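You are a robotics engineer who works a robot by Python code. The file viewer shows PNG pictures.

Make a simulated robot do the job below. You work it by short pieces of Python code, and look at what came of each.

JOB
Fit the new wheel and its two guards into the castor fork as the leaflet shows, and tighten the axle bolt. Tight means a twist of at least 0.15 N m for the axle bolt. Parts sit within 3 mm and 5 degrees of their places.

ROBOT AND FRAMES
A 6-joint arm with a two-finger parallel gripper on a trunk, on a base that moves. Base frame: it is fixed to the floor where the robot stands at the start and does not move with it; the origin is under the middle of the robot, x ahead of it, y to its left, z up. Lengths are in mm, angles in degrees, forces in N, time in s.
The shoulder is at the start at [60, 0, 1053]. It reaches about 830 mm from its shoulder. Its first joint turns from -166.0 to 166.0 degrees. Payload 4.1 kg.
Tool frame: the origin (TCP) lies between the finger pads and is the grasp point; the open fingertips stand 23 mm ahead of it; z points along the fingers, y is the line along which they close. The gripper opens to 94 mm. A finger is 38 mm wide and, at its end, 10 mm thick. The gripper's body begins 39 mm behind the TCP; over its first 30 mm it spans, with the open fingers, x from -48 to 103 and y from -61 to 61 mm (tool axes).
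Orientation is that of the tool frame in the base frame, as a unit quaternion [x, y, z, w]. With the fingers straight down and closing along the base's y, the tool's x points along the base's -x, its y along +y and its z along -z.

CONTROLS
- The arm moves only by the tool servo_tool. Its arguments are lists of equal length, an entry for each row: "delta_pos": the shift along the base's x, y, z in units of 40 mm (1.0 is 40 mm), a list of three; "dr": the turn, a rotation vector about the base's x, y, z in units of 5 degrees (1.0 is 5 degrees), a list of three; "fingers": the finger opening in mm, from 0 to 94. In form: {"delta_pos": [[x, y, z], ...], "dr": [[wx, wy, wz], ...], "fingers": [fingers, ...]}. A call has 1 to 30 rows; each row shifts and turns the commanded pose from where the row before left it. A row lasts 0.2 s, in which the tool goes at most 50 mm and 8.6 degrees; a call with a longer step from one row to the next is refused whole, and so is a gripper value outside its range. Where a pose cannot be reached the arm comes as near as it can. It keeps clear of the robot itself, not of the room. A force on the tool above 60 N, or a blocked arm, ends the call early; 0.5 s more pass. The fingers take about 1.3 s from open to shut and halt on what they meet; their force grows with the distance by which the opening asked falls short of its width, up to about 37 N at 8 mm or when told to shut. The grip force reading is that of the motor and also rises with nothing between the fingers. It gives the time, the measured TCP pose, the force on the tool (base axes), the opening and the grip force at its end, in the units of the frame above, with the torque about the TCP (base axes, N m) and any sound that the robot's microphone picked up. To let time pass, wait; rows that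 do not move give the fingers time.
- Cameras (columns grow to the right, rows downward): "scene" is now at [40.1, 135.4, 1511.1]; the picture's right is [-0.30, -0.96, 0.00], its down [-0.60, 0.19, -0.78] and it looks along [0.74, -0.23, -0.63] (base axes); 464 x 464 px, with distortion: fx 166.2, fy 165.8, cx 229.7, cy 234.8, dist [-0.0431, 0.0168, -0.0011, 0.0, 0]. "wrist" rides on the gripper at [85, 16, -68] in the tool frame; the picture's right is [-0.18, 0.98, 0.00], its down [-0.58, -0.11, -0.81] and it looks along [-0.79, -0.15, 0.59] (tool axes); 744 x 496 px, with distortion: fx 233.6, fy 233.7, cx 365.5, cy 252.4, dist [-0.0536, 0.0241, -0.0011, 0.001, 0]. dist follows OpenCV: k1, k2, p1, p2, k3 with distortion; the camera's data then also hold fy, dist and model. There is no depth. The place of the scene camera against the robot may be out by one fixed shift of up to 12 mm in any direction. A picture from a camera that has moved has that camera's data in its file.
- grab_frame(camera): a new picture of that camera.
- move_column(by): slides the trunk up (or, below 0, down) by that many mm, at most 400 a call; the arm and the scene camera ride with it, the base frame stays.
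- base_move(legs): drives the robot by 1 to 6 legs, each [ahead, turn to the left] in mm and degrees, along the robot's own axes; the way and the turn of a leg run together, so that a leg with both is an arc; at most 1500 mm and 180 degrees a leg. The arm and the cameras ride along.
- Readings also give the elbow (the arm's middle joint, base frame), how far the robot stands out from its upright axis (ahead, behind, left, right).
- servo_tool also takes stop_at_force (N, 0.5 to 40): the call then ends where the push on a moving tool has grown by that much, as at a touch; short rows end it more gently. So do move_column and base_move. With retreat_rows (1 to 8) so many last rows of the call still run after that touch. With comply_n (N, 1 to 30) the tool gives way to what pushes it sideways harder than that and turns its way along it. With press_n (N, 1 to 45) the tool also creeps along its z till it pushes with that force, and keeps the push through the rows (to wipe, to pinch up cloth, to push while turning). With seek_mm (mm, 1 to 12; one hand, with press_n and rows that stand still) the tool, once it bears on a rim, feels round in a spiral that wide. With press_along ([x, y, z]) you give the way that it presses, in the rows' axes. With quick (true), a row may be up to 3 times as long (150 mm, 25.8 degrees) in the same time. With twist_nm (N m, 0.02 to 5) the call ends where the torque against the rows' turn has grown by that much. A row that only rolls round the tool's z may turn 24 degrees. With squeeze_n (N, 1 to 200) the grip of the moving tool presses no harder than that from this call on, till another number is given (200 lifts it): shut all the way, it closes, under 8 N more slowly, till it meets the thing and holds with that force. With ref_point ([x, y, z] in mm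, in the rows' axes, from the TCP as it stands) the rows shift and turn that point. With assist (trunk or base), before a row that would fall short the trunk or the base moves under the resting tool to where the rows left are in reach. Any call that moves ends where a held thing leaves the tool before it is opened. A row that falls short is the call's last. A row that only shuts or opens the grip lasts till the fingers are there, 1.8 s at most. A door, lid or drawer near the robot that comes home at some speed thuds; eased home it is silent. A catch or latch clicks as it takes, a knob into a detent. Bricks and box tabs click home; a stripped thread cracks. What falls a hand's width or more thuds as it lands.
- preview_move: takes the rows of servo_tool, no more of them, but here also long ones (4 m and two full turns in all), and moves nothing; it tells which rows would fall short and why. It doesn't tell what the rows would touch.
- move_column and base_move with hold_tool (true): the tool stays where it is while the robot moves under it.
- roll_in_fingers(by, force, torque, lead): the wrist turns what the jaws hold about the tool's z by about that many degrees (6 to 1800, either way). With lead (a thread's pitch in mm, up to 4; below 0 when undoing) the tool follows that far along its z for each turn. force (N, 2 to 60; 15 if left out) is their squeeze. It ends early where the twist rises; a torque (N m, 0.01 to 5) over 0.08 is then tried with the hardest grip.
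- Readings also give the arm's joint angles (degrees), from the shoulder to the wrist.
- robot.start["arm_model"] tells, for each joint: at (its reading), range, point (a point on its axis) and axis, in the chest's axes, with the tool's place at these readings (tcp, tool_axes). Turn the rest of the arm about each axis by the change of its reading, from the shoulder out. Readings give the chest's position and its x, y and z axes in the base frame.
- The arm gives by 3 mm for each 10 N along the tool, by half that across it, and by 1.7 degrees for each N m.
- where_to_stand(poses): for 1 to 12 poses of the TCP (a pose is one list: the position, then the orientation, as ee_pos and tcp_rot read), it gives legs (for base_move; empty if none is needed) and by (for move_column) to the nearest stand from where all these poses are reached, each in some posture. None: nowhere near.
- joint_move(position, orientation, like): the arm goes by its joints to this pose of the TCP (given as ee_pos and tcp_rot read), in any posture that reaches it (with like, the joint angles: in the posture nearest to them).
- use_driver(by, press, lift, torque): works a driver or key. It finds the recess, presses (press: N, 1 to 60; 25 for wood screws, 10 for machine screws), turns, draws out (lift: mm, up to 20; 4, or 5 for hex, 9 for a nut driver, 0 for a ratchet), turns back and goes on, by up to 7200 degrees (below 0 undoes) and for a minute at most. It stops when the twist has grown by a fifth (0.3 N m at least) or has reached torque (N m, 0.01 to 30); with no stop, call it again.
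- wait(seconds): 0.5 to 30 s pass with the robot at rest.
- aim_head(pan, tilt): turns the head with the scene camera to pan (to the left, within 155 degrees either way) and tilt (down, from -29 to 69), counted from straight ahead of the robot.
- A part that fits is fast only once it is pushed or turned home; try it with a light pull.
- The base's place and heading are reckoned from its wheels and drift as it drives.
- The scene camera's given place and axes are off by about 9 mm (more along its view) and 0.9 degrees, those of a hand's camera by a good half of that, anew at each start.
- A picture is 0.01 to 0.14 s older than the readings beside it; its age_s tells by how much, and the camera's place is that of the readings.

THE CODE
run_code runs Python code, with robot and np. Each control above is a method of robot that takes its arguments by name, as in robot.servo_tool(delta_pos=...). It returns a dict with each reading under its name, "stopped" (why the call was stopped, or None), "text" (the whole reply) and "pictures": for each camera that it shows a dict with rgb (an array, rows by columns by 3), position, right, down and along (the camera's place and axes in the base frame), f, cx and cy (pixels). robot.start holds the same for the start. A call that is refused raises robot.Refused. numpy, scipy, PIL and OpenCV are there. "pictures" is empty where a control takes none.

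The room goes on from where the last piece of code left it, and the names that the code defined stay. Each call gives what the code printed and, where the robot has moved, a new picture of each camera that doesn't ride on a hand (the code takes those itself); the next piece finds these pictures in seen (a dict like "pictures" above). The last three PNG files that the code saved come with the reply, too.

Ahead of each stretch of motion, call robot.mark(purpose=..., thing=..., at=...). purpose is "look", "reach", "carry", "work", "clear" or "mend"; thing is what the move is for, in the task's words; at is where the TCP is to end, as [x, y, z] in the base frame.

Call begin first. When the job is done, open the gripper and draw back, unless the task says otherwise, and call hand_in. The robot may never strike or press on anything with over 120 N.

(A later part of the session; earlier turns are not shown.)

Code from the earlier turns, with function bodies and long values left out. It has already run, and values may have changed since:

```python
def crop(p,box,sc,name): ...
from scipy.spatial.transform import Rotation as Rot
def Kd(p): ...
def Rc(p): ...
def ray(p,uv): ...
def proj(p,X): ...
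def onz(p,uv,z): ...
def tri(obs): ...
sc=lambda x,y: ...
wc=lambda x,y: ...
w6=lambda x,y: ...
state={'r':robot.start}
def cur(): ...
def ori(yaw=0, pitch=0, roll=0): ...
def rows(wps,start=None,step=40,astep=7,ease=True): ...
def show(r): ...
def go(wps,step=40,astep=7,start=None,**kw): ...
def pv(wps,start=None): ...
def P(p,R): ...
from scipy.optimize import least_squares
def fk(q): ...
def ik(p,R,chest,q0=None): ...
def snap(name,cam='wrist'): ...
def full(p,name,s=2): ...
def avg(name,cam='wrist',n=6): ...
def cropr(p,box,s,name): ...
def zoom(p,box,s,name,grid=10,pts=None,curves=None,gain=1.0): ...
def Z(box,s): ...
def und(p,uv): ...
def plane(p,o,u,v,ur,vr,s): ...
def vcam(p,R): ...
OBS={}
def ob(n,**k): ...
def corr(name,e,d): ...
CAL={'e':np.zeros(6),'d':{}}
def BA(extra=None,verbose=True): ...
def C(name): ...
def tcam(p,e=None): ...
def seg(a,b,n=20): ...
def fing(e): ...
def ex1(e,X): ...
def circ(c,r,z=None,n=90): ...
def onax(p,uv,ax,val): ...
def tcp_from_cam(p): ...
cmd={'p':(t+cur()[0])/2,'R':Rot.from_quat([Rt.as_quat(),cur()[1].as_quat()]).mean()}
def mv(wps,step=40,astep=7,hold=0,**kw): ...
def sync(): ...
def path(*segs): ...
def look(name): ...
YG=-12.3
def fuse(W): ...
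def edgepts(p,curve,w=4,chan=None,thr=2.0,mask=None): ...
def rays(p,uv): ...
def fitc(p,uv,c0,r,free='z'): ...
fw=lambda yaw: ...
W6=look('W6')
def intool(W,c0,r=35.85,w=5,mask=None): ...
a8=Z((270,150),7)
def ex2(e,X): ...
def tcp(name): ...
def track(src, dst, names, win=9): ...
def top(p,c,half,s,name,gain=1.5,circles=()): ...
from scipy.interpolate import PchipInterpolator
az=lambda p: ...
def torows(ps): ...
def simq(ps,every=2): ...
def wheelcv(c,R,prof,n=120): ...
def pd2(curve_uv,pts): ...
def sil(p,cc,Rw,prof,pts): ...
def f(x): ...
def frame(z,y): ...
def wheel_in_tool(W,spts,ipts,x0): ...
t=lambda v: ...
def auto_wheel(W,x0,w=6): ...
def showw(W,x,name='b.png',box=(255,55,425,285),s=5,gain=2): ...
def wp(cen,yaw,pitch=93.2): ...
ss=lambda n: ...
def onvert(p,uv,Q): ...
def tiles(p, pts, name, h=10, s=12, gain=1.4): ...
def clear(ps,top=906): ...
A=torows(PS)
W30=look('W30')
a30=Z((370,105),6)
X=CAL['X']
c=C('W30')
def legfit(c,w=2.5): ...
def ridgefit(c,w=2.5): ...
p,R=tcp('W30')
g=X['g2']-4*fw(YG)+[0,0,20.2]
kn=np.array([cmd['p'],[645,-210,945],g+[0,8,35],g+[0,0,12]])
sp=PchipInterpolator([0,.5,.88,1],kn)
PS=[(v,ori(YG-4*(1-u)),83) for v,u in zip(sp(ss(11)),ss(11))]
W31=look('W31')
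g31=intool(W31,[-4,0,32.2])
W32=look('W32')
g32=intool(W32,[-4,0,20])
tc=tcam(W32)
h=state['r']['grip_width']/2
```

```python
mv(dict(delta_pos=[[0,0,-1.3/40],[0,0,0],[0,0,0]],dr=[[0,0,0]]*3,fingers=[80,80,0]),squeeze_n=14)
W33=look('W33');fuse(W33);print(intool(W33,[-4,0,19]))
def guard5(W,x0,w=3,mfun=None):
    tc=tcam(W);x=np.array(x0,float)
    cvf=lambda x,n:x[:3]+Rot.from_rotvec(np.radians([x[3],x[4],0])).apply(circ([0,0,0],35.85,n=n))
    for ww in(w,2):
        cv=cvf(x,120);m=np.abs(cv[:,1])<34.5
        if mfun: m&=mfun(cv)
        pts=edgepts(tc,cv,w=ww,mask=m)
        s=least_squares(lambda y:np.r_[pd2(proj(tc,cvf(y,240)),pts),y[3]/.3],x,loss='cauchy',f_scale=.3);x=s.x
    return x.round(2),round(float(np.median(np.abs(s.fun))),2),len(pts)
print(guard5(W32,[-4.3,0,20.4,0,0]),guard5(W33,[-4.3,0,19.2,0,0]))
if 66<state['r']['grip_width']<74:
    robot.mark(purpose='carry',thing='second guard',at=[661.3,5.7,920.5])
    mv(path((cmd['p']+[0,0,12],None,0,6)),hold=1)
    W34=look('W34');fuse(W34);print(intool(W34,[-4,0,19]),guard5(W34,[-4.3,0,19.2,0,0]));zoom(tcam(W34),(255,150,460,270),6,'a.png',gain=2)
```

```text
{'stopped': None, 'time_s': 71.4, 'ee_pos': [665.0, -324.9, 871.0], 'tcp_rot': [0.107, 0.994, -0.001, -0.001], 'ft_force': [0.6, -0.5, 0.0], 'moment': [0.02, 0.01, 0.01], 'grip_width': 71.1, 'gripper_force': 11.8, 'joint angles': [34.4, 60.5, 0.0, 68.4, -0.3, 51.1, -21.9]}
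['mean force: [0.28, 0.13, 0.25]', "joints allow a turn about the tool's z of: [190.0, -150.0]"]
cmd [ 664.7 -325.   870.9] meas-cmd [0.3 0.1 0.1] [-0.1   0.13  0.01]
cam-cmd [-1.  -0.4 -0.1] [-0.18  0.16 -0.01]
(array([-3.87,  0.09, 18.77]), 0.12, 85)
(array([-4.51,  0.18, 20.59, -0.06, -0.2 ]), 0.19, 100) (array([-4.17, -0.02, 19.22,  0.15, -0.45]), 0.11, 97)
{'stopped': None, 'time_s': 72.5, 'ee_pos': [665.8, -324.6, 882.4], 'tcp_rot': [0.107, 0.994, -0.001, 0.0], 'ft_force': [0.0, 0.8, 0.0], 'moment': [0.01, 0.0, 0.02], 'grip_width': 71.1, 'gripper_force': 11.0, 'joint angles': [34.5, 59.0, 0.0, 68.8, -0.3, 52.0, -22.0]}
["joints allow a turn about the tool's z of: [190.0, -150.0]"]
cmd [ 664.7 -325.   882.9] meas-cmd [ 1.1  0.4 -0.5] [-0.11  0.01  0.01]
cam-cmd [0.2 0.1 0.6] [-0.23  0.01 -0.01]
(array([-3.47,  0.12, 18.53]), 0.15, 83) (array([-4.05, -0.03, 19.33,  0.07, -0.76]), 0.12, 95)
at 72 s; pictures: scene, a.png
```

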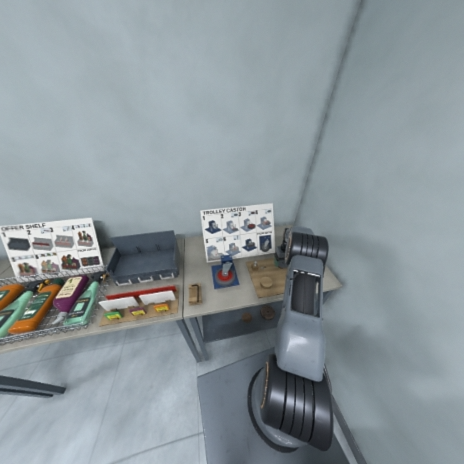

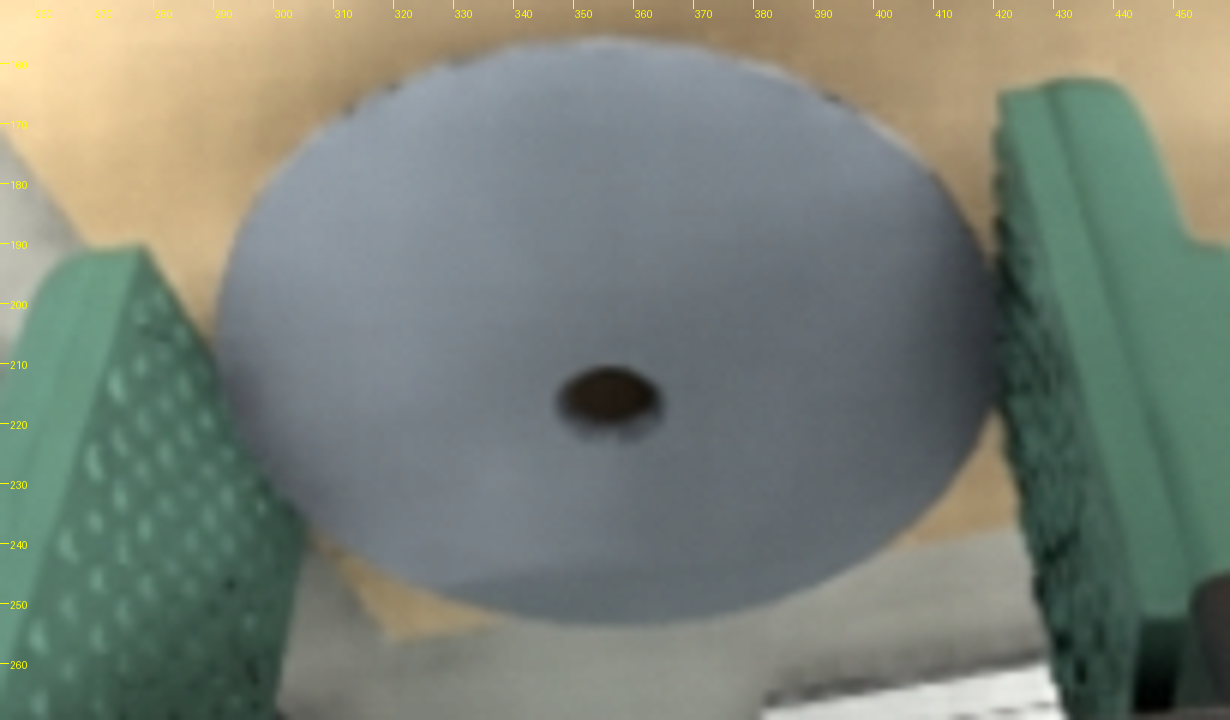

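```python
GT=np.array([-4.1,0,19.2]);H=np.array([665.5,4.8,0])
fin=H-4.1*fw(YG)+[0,0,920.8];pre=fin-55*fw(YG)+[0,0,2]
kn=np.array([cmd['p'],[648,-270,915],[615,-110,932],pre+[0,-15,6],pre]);sp=PchipInterpolator([0,.2,.58,.9,1],kn)
mv(torows([(v,ori(YG),0) for v in sp(ss(16))]),hold=2)
W35=look('W35');fuse(W35);print(guard5(W35,[-4.1,0,19.2,0,0]));c=C('W35')
full(W35,'w.png')
zoom(c,(270,150,450,290),7,'a.png',gain=1.8,curves=[circ(H,35.9,897.2),circ(X['up'],15,902.7)],pts=[X['pinR'],X['pinL']])
tl=tiles(c,[X[k] for k in('bc1','keyend','kb4','kb3')],'b.png',h=12,s=13)
```

```text
max step 35.727129967114 6.361159078994689e-15 16
{'stopped': None, 'time_s': 76.2, 'ee_pos': [607.5, 18.5, 923.7], 'tcp_rot': [0.105, 0.994, -0.001, -0.001], 'ft_force': [-0.5, -0.3, 0.1], 'moment': [0.0, 0.0, -0.02], 'grip_width': 71.1, 'gripper_force': 10.7, 'joint angles': [-2.3, 31.6, 0.0, 113.4, -0.1, 35.1, 14.4]}
['mean force: [-0.35, -0.35, -0.64]', "joints allow a turn about the tool's z of: [150.0, -180.0]"]
cmd [607.8  17.4 922.8] meas-cmd [-0.3  1.1  0.9] [-0.1   0.13  0.24]
cam-cmd [-0.2 -0.5 -0.8] [-0.03  0.12  0.26]
(array([-4.23, -0.12, 19.39, -0.02, -1.07]), 0.11, 94)
at 76 s; pictures: scene, w.png, a.png, b.png
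```

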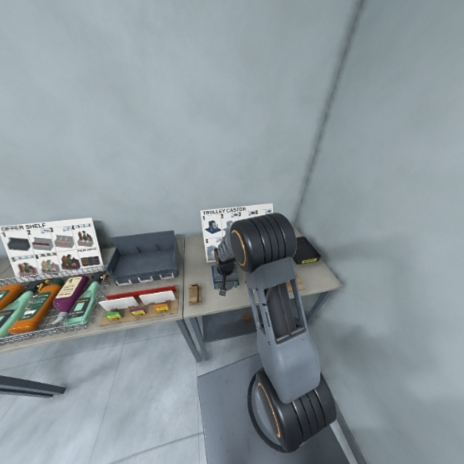

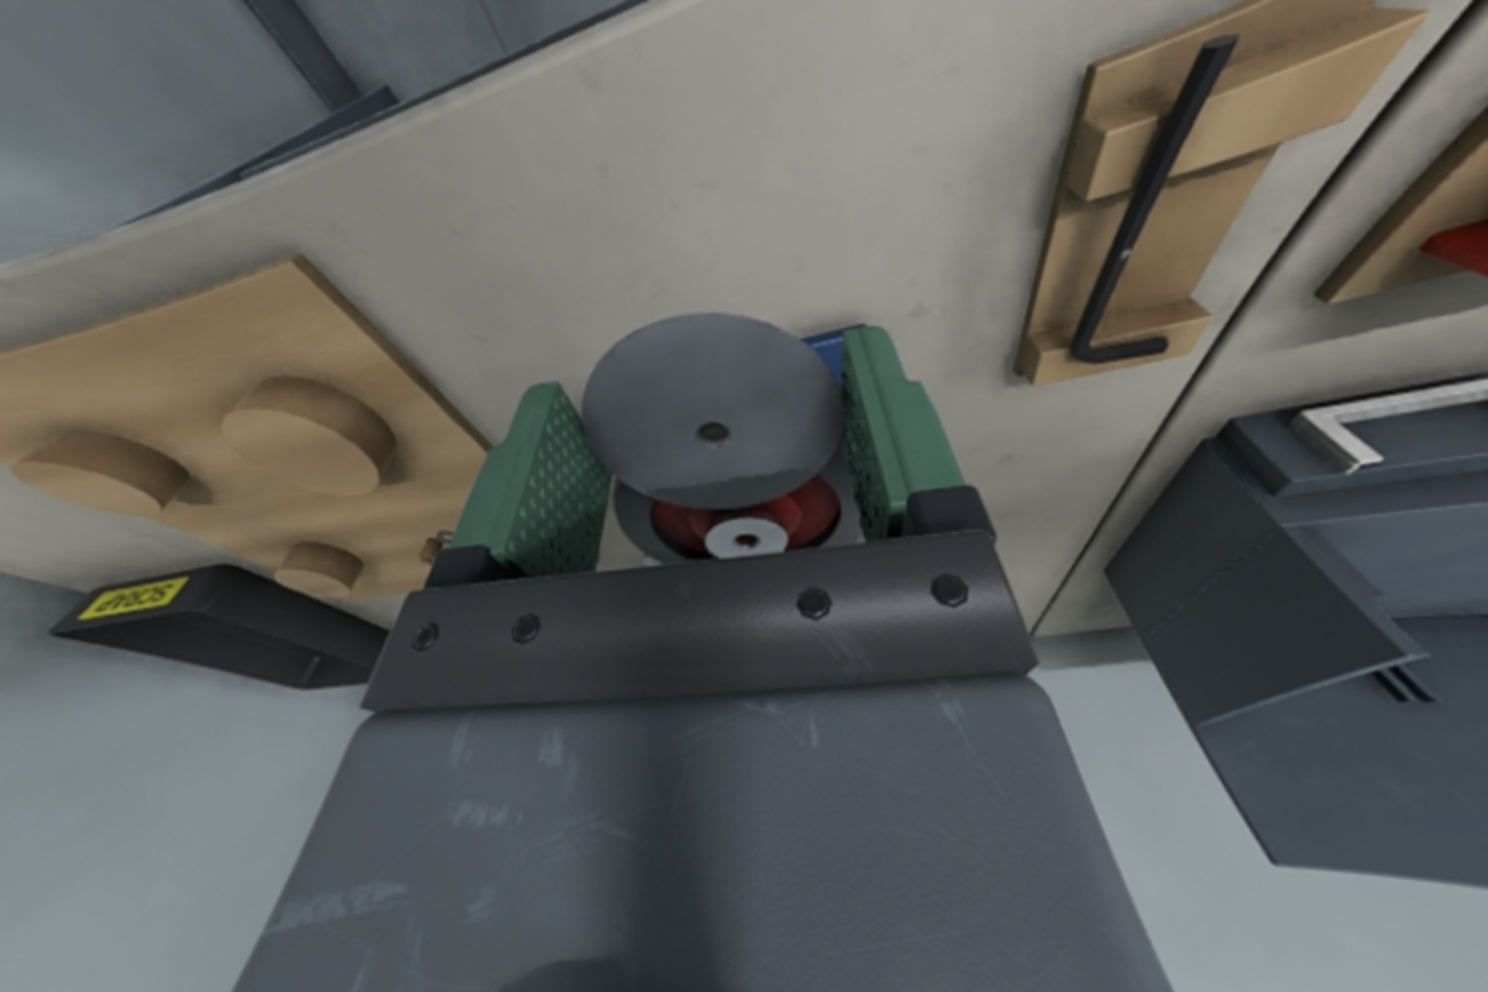

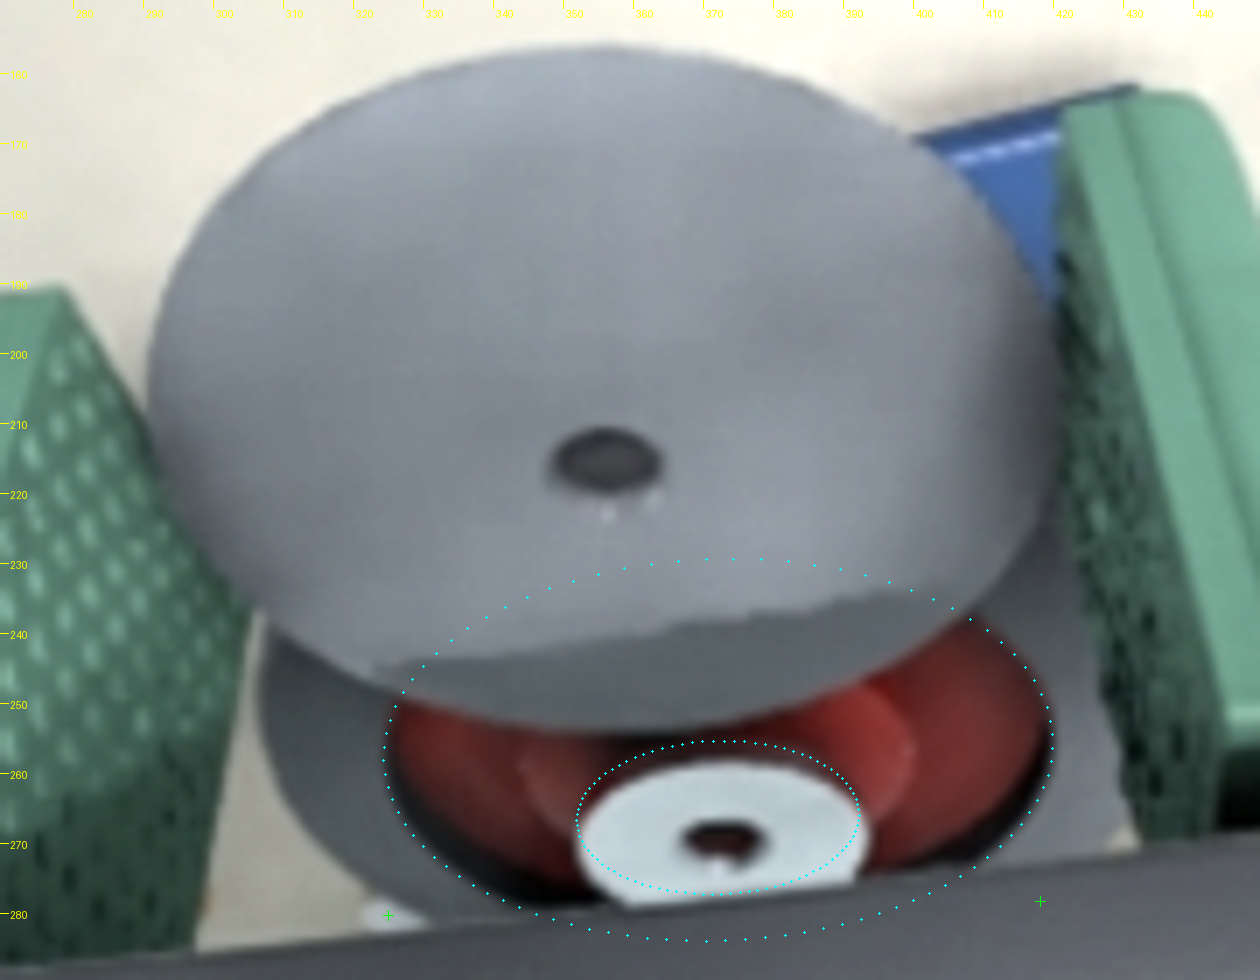

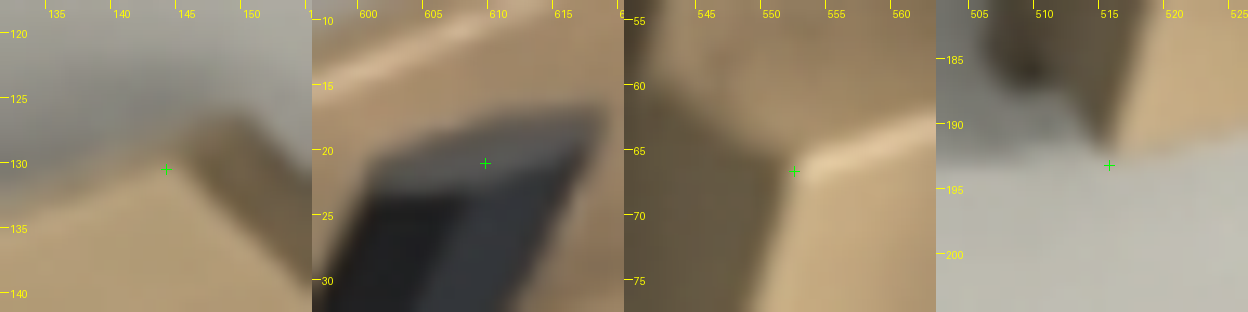

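```python
ob('bc1',W35=tl(168,157));ob('keyend',W35=tl(486,150));ob('kb4',W35=tl(795,164));ob('kb3',W35=tl(1110,161));ob('up',W35=a8(724,843));ob('pinR',W35=a8(395,916))
BA(ex2,False);X=CAL['X'];p,R=tcp('W35');print(p.round(2),cmd['p'],X['up'].round(2))
cmd['p']=p.copy();cmd['R']=R
R2=ori(YG,-.8);GT=np.array([-4.15,-.05,19.3])
fin=np.array([X['up'][0]+.2,X['up'][1],X['up'][2]-4.1])-R2.apply(GT);print(fin)
mv(path((fin-53.5*fw(YG),R2,0,1.5),(fin-47*fw(YG),R2,0,2),(fin-8*fw(YG),R2,0,4.5),(fin-1*fw(YG),R2,0,2.5)),hold=3,stop_at_force=2)
W36=look('W36');fuse(W36);c=C('W36')
zoom(c,(270,130,450,290),6.5,'a.png',gain=1.8,curves=[circ(X['up'],15)],pts=[X['pinR'],X['pinL']])
```

```text
e [ 1.14  5.3  -6.06  0.01  0.21  0.73] [0.38 0.32 0.46 0.09 0.08 0.08] cost 62.6
{}
[607.57  17.27 923.05] [607.75660655  17.39009583 922.8       ] [665.27   4.83 905.54]
[661.68470149   5.7078871  920.79643151]
{'stopped': "stopped in row 8: the force on the tool changed by as much as was asked; the commanded pose now lies on the row's line, as far along as the tool got", 'time_s': 78.3, 'ee_pos': [616.9, 16.0, 921.0], 'tcp_rot': [0.11, 0.994, 0.0, -0.006], 'ft_force': [0.1, -0.7, -0.1], 'moment': [-0.01, 0.0, 0.01], 'grip_width': 71.1, 'gripper_force': 11.1, 'joint angles': [-2.0, 33.2, 0.0, 111.0, 0.2, 36.4, 14.4]}
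["joints allow a turn about the tool's z of: [150.0, -180.0]", "stopped in row 8: the force on the tool changed by as much as was asked; the commanded pose now lies on the row's line, as far along as the tool got"]
cmd [660.7   5.9 920.8] meas-cmd [-43.8  10.1   0.2] [-0.1  -0.1  -0.33]
cam-cmd [-0.9 -0.5 -1.2] [-0.03  0.03  0.04]
at 78 s; pictures: scene, a.png
```

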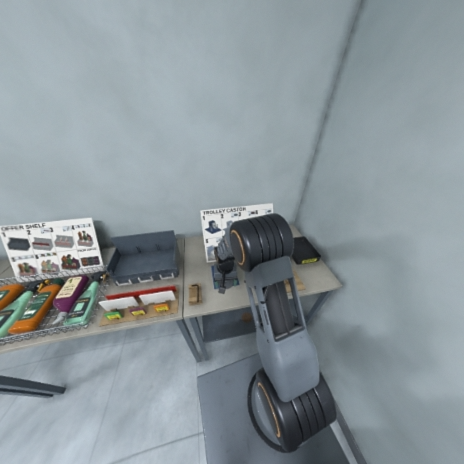

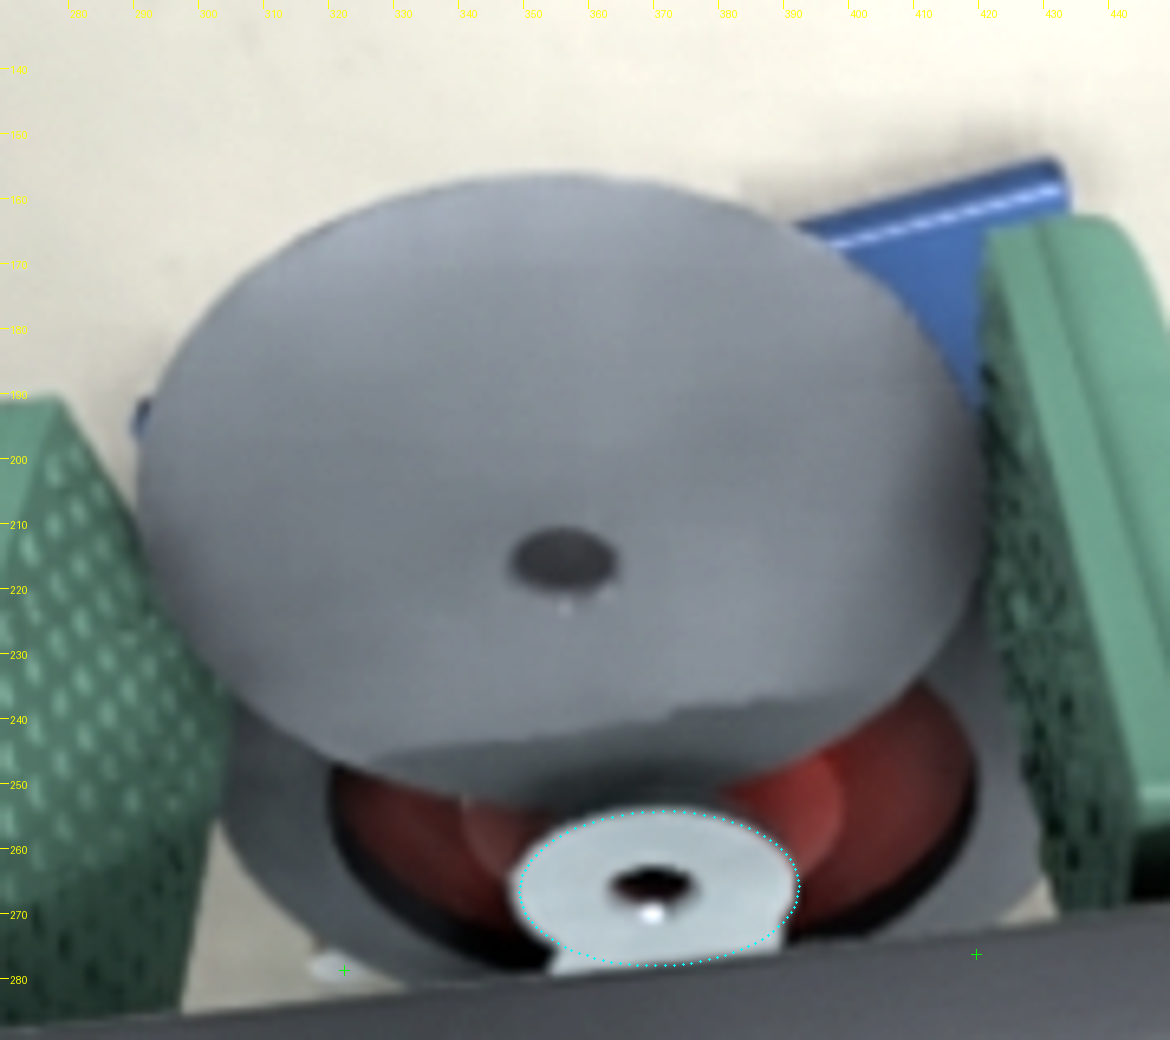

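```python
a36=Z((270,130),6.5)
track('W35','W36',['bc1','kb4','kb3'])
ob('up',W36=a36(653,889));ob('jigfl',W36=a36(1070,187))
BA(ex2,False);X=CAL['X'];p,R=tcp('W36');c=C('W36');print(p.round(2),X['up'].round(2))
g5=guard5(W36,[-4.1,0,19.2,0,-1],mfun=lambda cv:(cv[:,0]>-33));print(g5,(p+R.apply(g5[0][:3])).round(2))
def ridge2(c,a0,a1,z=897.3):
    Q=np.array([X['up'][0],X['up'][1],z]);cv=circ(Q,35.93,n=240);an=np.abs((np.degrees(np.arctan2(cv[:,1]-Q[1],cv[:,0]-Q[0]))-YG+180)%360-180);m=(an>a0)&(an<a1)
    e=edgepts(c,cv,w=2,mask=m);return fitc(c,e,Q,35.93,'r'),fitc(c,e,Q,35.93,'z')
print(ridge2(C('W35'),50,100),ridge2(c,45,95))
print('tips',[(p+R.apply([-19,y,23])).round(1) for y in(-36,36)],[np.hypot(*(p+R.apply([-19,y,23])-X['up'])[:2]).round(1) for y in(-36,36)])
c27=C('W26')
print(onvert(c27,Z((255,35),5)(606,560),[654,6.7]),onvert(c27,Z((255,35),5)(630,520),X['up']),onvert(c27,Z((255,35),5)(651,520),X['up']))
zoom(C('W28'),(355,85,400,200),10,'a.png',gain=1.3,curves=[circ(X['up'],15,n=30),circ(X['up'],15,902.5,n=30),circ(X['up'],35.9,897.3,n=50),circ(X['up'],5,898.3,n=12)])
```

```text
e [ 1.15  5.3  -6.08  0.01  0.21  0.72] [0.38 0.32 0.46 0.09 0.08 0.08] cost 65.0
{}
[616.84  16.22 920.78] [665.22   4.83 905.5 ]
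(array([-4.25, -0.16, 19.35, -0.04, -1.11]), 0.11, 71) [620.73  15.17 901.38]
((array([665.04,   4.57,  35.85]), 0.06, 66), (array([665.33,   4.46, 897.09]), 0.06, 66)) ((array([665.12,   5.  ,  35.73]), 0.05, 67), (array([665.83,   4.71, 896.75]), 0.05, 67))
tips [array([627.3, -23. , 897.6]), array([642.9,  47.3, 897.5])] [np.float64(47.0), np.float64(48.0)]
[654.59   7.42 899.09] [665.14   4.72 902.78] [664.83   4.33 905.7 ]
at 78 s; pictures: a.png
```

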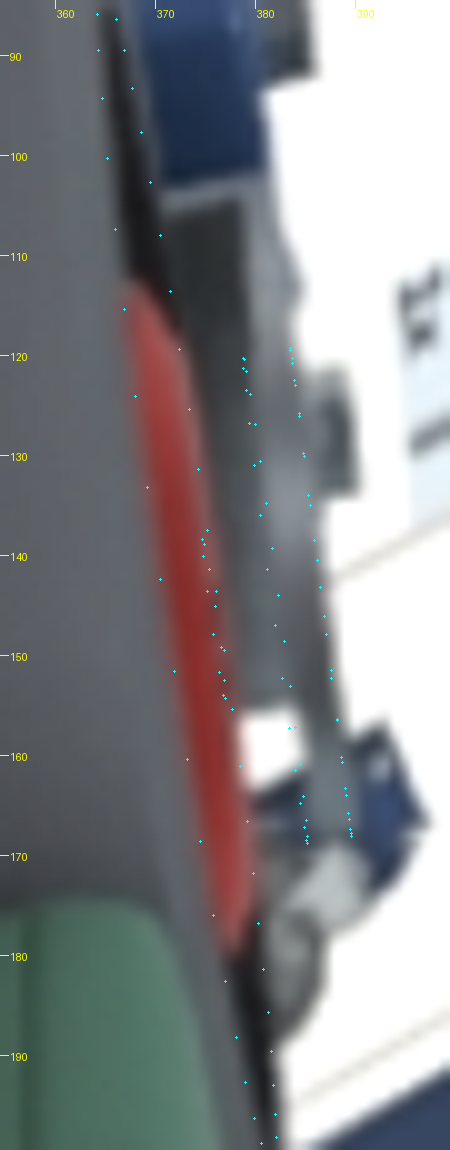

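```python
cmd['p']=p.copy();cmd['R']=R
fin=np.array([X['up'][0]+.15,X['up'][1],902.0])-R2.apply(GT)
mv(path((fin-45.3*fw(YG),R2,0,1.5),(fin-40*fw(YG),R2,0,1.8),(fin-8*fw(YG),R2,0,4),(fin-.7*fw(YG),R2,0,2.5)),hold=3,stop_at_force=3)
W37=look('W37');fuse(W37);c=C('W37')
zoom(c,(270,130,450,290),6.5,'a.png',gain=1.8,curves=[circ(X['up'],15)],pts=[X['pinR'],X['pinL']])
```

```text
{'stopped': "stopped in row 11: the force on the tool changed by as much as was asked; the commanded pose now lies on the row's line, as far along as the tool got", 'time_s': 81.0, 'ee_pos': [642.0, 9.5, 921.2], 'tcp_rot': [0.106, 0.994, 0.0, -0.004], 'ft_force': [0.5, -0.4, 0.4], 'moment': [0.02, -0.08, -0.04], 'grip_width': 71.1, 'gripper_force': 11.1, 'joint angles': [-1.0, 36.2, 0.0, 105.1, 0.2, 39.3, 13.0]}
["joints allow a turn about the tool's z of: [160.0, -180.0]", "stopped in row 11: the force on the tool changed by as much as was asked; the commanded pose now lies on the row's line, as far along as the tool got"]
cmd [660.9   5.9 921.4] meas-cmd [-18.9   3.6  -0.2] [-0.12 -0.33  0.13]
cam-cmd [-0.5  0.   0.2] [-0.02  0.18  0.11]
at 81 s; pictures: scene, a.png
```

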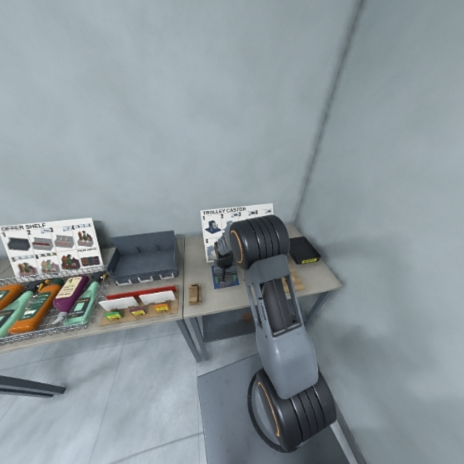

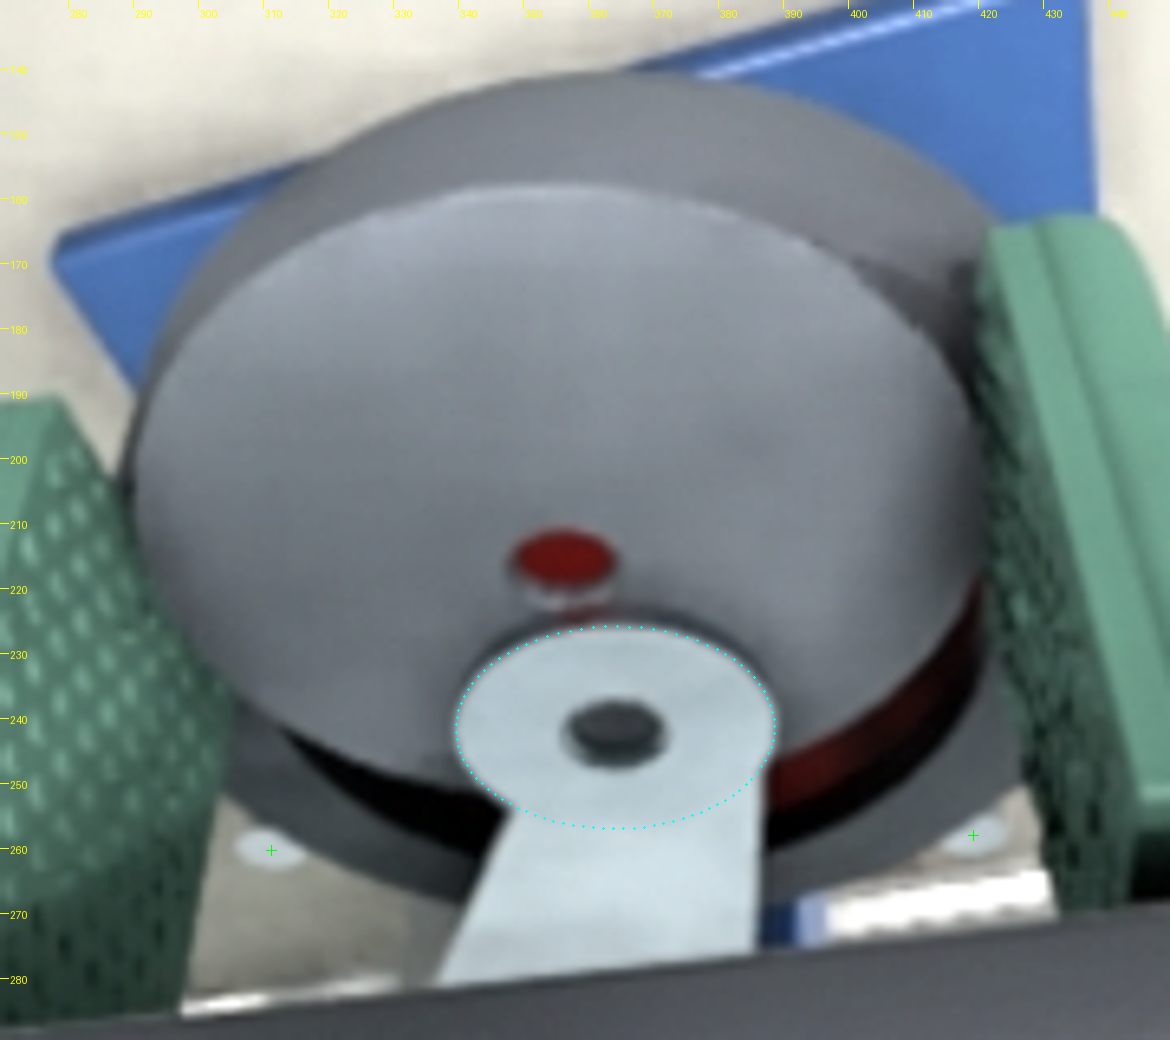

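```python
ob('up',W37=a36(615,735));ob('pinR',W37=a36(271,850));ob('pinL',W37=a36(974,835));ob('jigfr',W37=a36(48,264))
track('W36','W37',['bc1','kb3'])
BA(ex2,False);X=CAL['X'];p,R=tcp('W37');c=C('W37');print(p.round(2),X['up'].round(2),R.apply([0,0,1]))
g5=guard5(W37,[-4.1,0,19.2,0,1.5],mfun=lambda cv:(cv[:,0]>-28));print(g5,(p+R.apply(g5[0][:3])).round(2))
print(ridge2(c,30,70),legfit(c))
print('tips',[(p+R.apply([-19,y,23])).round(1) for y in(-36,36)],[np.hypot(*(p+R.apply([-19,y,23])-X['up'])[:2]).round(1) for y in(-36,36)])
tc=tcam(W32);gc=np.array([-4.45,.2,20.5])
zoom(tc,(340,202,374,228),24,'a.png',gain=2.2,curves=[circ(gc,4.3,n=24),circ(gc,4.3,22.5,n=12)],grid=5)
zoom(c,(335,200,395,262),16,'b.png',gain=1.8,curves=[circ(X['up'],15,902.6,n=60)],grid=5)
```

```text
e [ 1.15  5.28 -6.08  0.02  0.22  0.71] [0.38 0.31 0.45 0.09 0.08 0.08] cost 72.3
{('kb3', 'W37'): [0.3, -1.3]}
[641.17   9.73 921.73] [665.22   4.82 905.45] [-1.07085225e-02  1.24367396e-05 -9.99942662e-01]
(array([-4.4 , -0.17, 19.49, -0.08,  0.88]), 0.1, 63) [645.23   8.66 902.19]
((array([665.14,   5.26,  35.87]), 0.07, 50), (array([665.29,   5.2 , 897.15]), 0.07, 50)) (array([665.08,   5.  ,  15.05]), 0.04, 50)
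tips [array([652.1, -29.4, 898.6]), array([666.9,  41.1, 898.5])] [np.float64(36.7), np.float64(36.3)]
at 81 s; pictures: a.png, b.png
```

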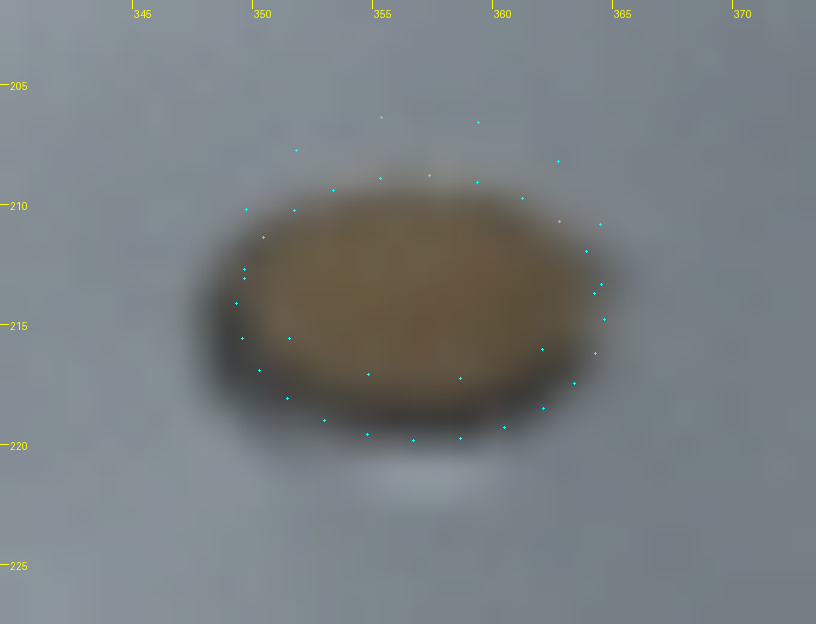

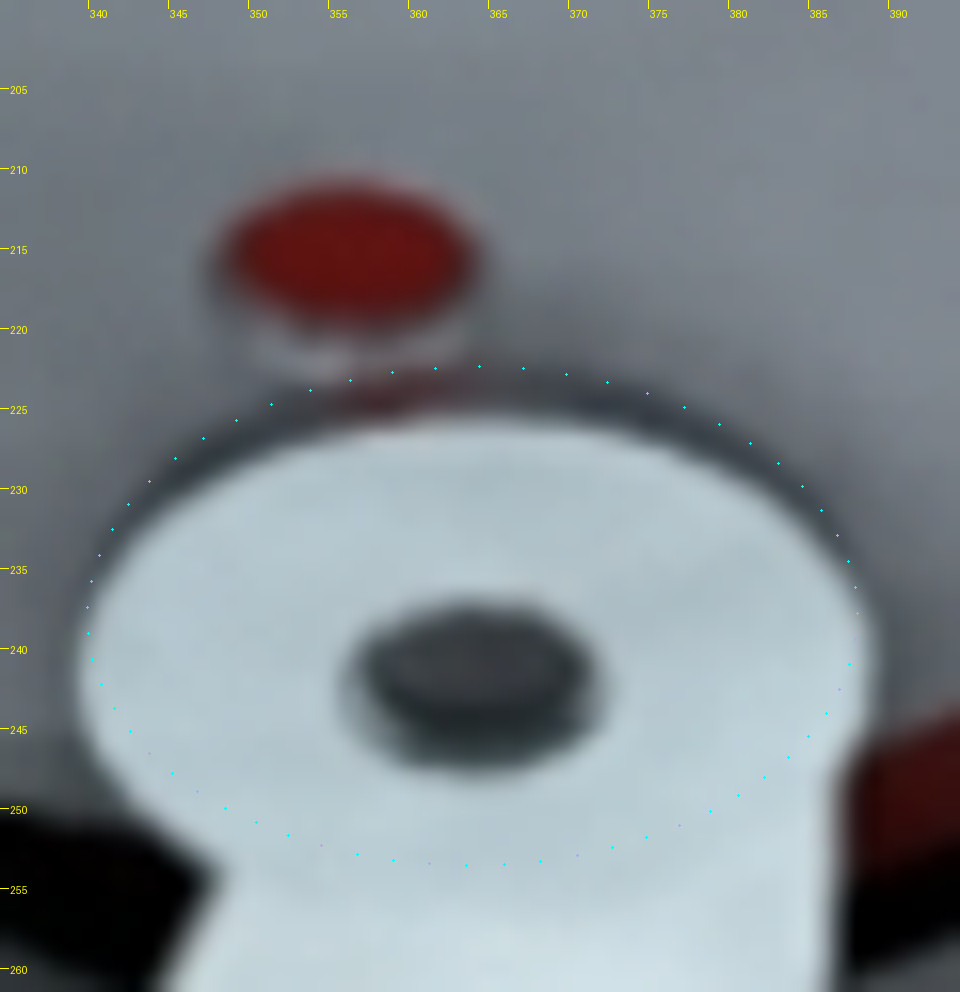

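```python
cmd['p']=p.copy();cmd['R']=R
R3=ori(YG,.5);GT=np.array([-4.35,-.15,19.45])
fin=np.array([X['up'][0],X['up'][1]+.1,901.35])-R3.apply(GT)
mv(path((fin-19.8*fw(YG),R3,0,1.5),(fin-1*fw(YG),R3,0,2.5)),hold=3,stop_at_force=4)
W38=look('W38');fuse(W38);c=C('W38')
zoom(c,(270,110,450,290),6,'a.png',gain=1.8,curves=[circ(X['up'],15)],pts=[X['pinR'],X['pinL']])
```

```text
{'stopped': "stopped in row 4: the force on the tool changed by as much as was asked; the commanded pose now lies on the row's line, as far along as the tool got", 'time_s': 82.4, 'ee_pos': [644.6, 8.0, 921.2], 'tcp_rot': [0.11, 0.994, 0.001, 0.004], 'ft_force': [1.1, 0.8, 0.7], 'moment': [-0.04, 0.03, 0.0], 'grip_width': 71.1, 'gripper_force': 11.5, 'joint angles': [-1.0, 36.2, 0.0, 105.2, 0.2, 38.3, 13.4]}
["joints allow a turn about the tool's z of: [160.0, -180.0]", "stopped in row 4: the force on the tool changed by as much as was asked; the commanded pose now lies on the row's line, as far along as the tool got"]
cmd [659.9   6.2 920.8] meas-cmd [-15.3   1.8   0.4] [ 0.17  0.02 -0.33]
cam-cmd [-1.6  0.8  0.8] [0.1  0.18 0.05]
at 82 s; pictures: scene, a.png
```

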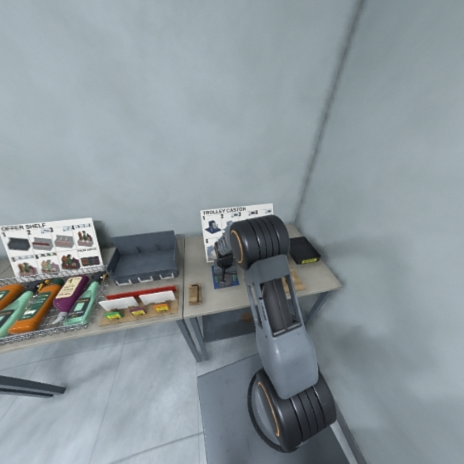

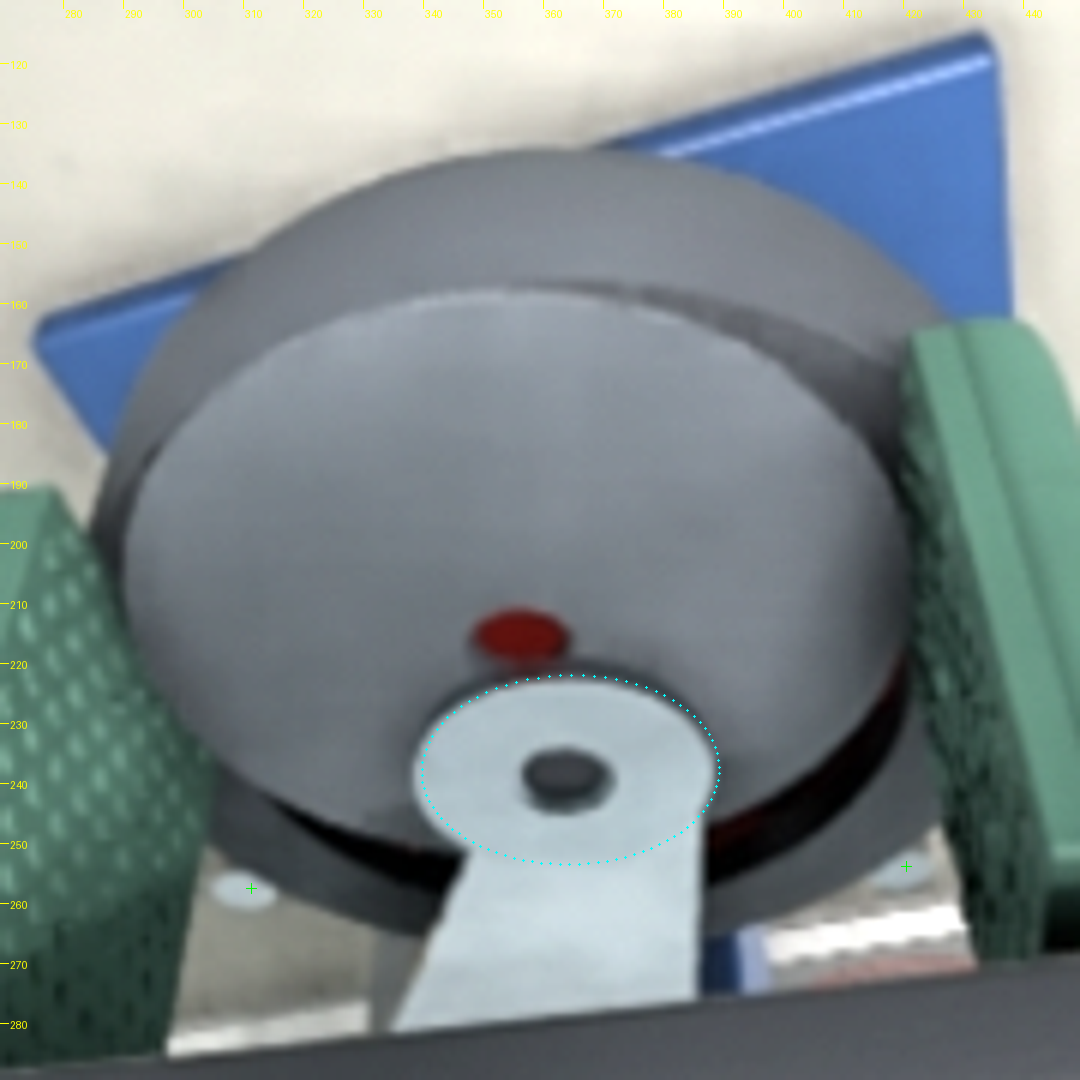

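```python
def locate(name,src,names,win=9):
    track(src,name,names,win)
    pn=[n for n in OBS if name in OBS[n] and n in CAL['X']];XX=np.array([CAL['X'][n] for n in pn]);UV=np.array([OBS[n][name] for n in pn])
    s=least_squares(lambda d:np.r_[d[:3]/.8,d[3:]/.08,(proj(corr(name,CAL['e'],d),XX)-UV).ravel()/.35],np.zeros(6),loss='soft_l1',f_scale=2)
    CAL['d'][name]=s.x;return tcp(name)
p,R=locate('W38','W37',['up','pinR','pinL','jigfr','bc1','kb3'],win=6);print(p.round(2))
g5=guard5(W38,[-4.1,0,19.2,0,.5],mfun=lambda cv:(cv[:,0]>-28));print(g5,(p+R.apply(g5[0][:3])).round(2),ridge2(C('W38'),30,60))
cmd['p']=p.copy();cmd['R']=R
mv(path((p+1.2*fw(YG),None,0,.6)),hold=4)
W39=look('W39');fuse(W39);p,R=locate('W39','W38',['up','pinR','pinL','jigfr','bc1','kb3'],win=6);print(p.round(2))
```

```text
[643.63   9.21 921.54]
(array([-4.36, -0.13, 19.38, -0.05,  0.97]), 0.11, 65) [647.98   8.19 902.18] ((array([665.32,   5.23,  35.47]), 0.05, 37), (array([666.6 ,   4.68, 896.05]), 0.05, 37))
{'stopped': None, 'time_s': 83.6, 'ee_pos': [645.1, 7.9, 921.2], 'tcp_rot': [0.11, 0.994, 0.001, 0.003], 'ft_force': [-1.5, 0.8, 2.9], 'moment': [-0.06, 0.06, -0.04], 'grip_width': 71.1, 'gripper_force': 11.4, 'joint angles': [-1.0, 36.4, 0.0, 104.9, 0.2, 38.4, 13.5]}
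['mean force: [-1.37, 0.54, 2.5]', "joints allow a turn about the tool's z of: [160.0, -180.0]"]
cmd [644.8   9.  921.5] meas-cmd [ 0.3 -1.1 -0.3] [-0.05 -0.02 -0.25]
cam-cmd [-0.4  0.6 -0. ] [-0.04  0.08 -0.28]
[644.16   9.2  921.53]
at 84 s; pictures: scene
```

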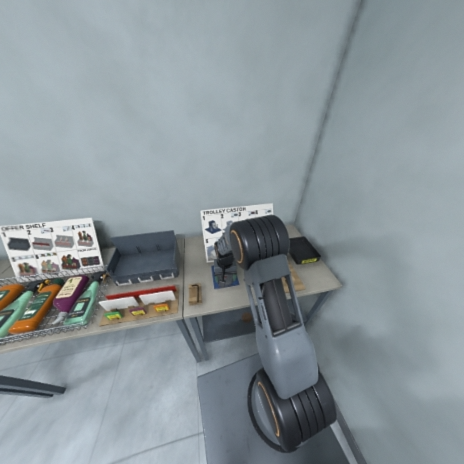

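```python
p1=cmd['p']+[0,0,.9]
mv(path((p1,None,0,1),(p1+4*fw(YG),None,0,1.4)),hold=4)
W40=look('W40');fuse(W40);p,R=locate('W40','W39',['up','pinR','pinL','jigfr','bc1','kb3'],win=6);print(p.round(2))
g5=guard5(W40,[-4.1,0,19.2,0,.5],mfun=lambda cv:(cv[:,0]>-28));print(g5,(p+R.apply(g5[0][:3])).round(2))
zoom(C('W40'),(270,110,450,290),6,'a.png',gain=1.8,curves=[circ(X['up'],15),circ(X['up'],48,896)],pts=[X['pinR'],X['pinL']])
```

```text
{'stopped': None, 'time_s': 85.3, 'ee_pos': [647.5, 7.4, 921.1], 'tcp_rot': [0.112, 0.994, 0.002, 0.0], 'ft_force': [-3.4, 1.8, 0.4], 'moment': [-0.1, 0.14, -0.04], 'grip_width': 71.1, 'gripper_force': 11.0, 'joint angles': [-0.9, 36.8, 0.0, 104.2, 0.1, 39.0, 13.5]}
['mean force: [-4.19, 1.28, 0.09]', "joints allow a turn about the tool's z of: [160.0, -180.0]"]
cmd [648.7   8.1 922.4] meas-cmd [-1.2 -0.7 -1.3] [ 0.1   0.31 -0.48]
cam-cmd [-2.1  0.2 -1.6] [ 0.    0.31 -0.44]
[646.44   8.6  921.63]
(array([-4.33, -0.14, 19.38, -0.1 ,  1.05]), 0.11, 67) [650.63   7.6  902.25]
at 85 s; pictures: scene, a.png
```

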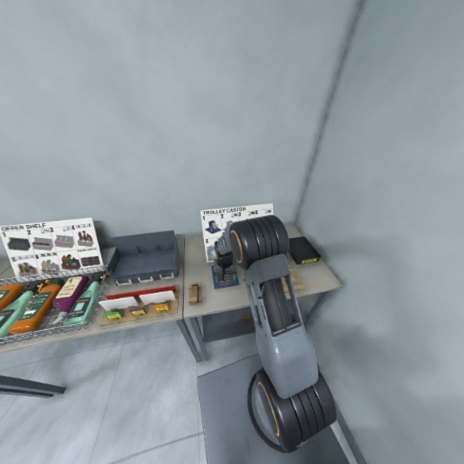

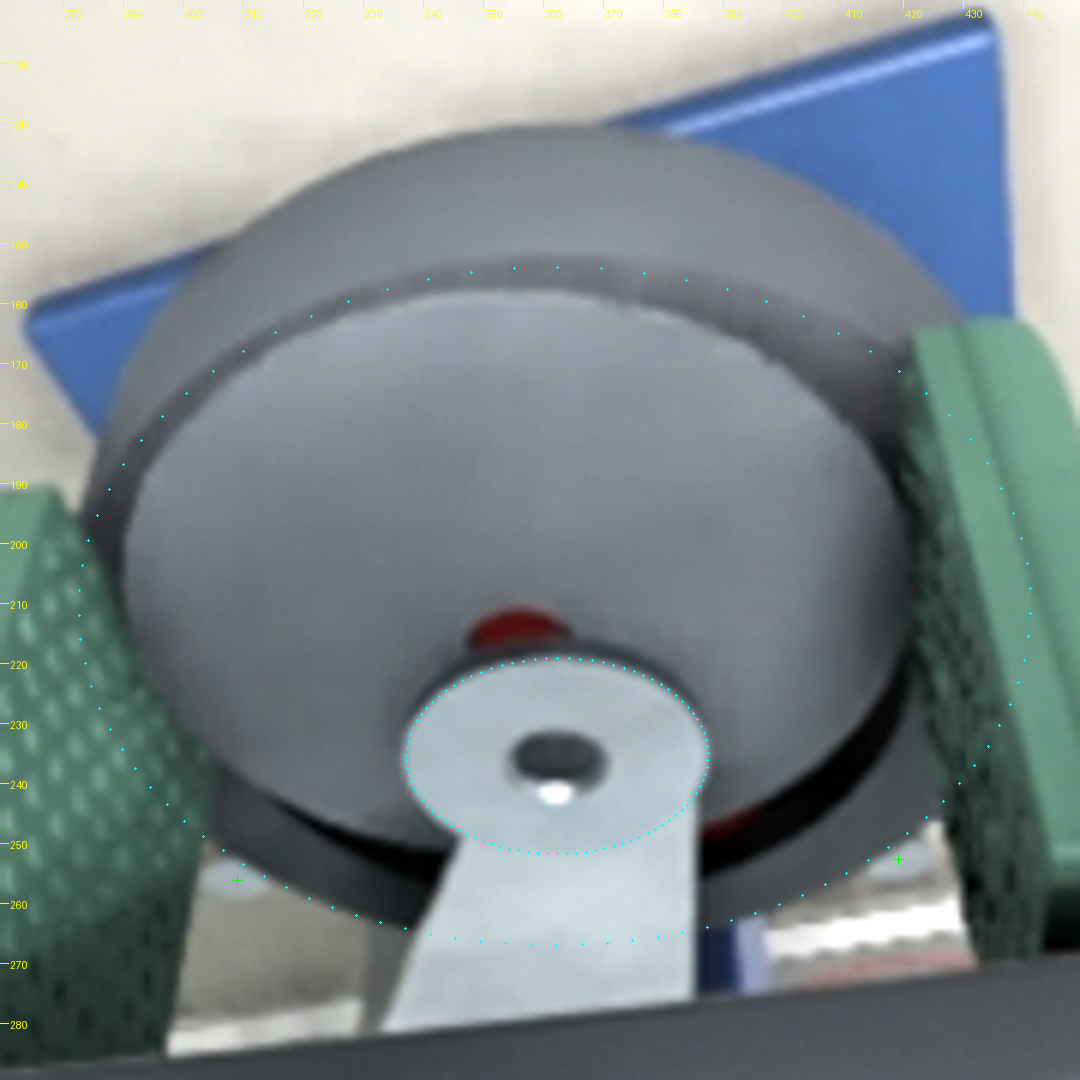

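```python
robot.mark(purpose='mend',thing='second guard',at=[647,8.5,922.4])
mv([(cmd['p']-1.3*fw(YG),None,76)])
W41=look('W41');fuse(W41);p,R=locate('W41','W40',['up','pinR','pinL','jigfr','bc1','kb3'],win=6);print(p.round(2),R.apply([0,0,1]))
g5=guard5(W41,[-4.1,0,21,0,.5],w=4,mfun=lambda cv:(cv[:,0]>-28));print(g5,(p+R.apply(g5[0][:3])).round(2))
zoom(C('W41'),(270,110,450,290),6,'a.png',gain=1.8,curves=[circ(X['up'],15),circ(X['up'],48,896),circ(X['up'],35.93,897.3)],pts=[X['pinR'],X['pinL']])
```

```text
{'stopped': None, 'time_s': 86.3, 'ee_pos': [647.9, 7.5, 921.3], 'tcp_rot': [0.111, 0.994, -0.001, 0.004], 'ft_force': [-0.6, 0.2, -0.1], 'moment': [0.02, 0.0, 0.03], 'grip_width': 81.6, 'gripper_force': 0.1, 'joint angles': [-1.0, 36.6, 0.0, 104.5, -0.1, 38.5, 13.8]}
["joints allow a turn about the tool's z of: [160.0, -180.0]"]
cmd [647.4   8.4 922.4] meas-cmd [ 0.5 -0.9 -1.1] [-0.29 -0.11 -0.36]
cam-cmd [-0.1  1.3 -2.2] [-0.16 -0.19 -0.28]
[646.93   8.94 921.85] [ 0.00797919 -0.00101102 -0.99996765]
(array([-3.66, -0.05, 20.87,  0.05, -0.57]), 0.12, 67) [650.66   8.08 901.01]
at 87 s; pictures: scene, a.png
```

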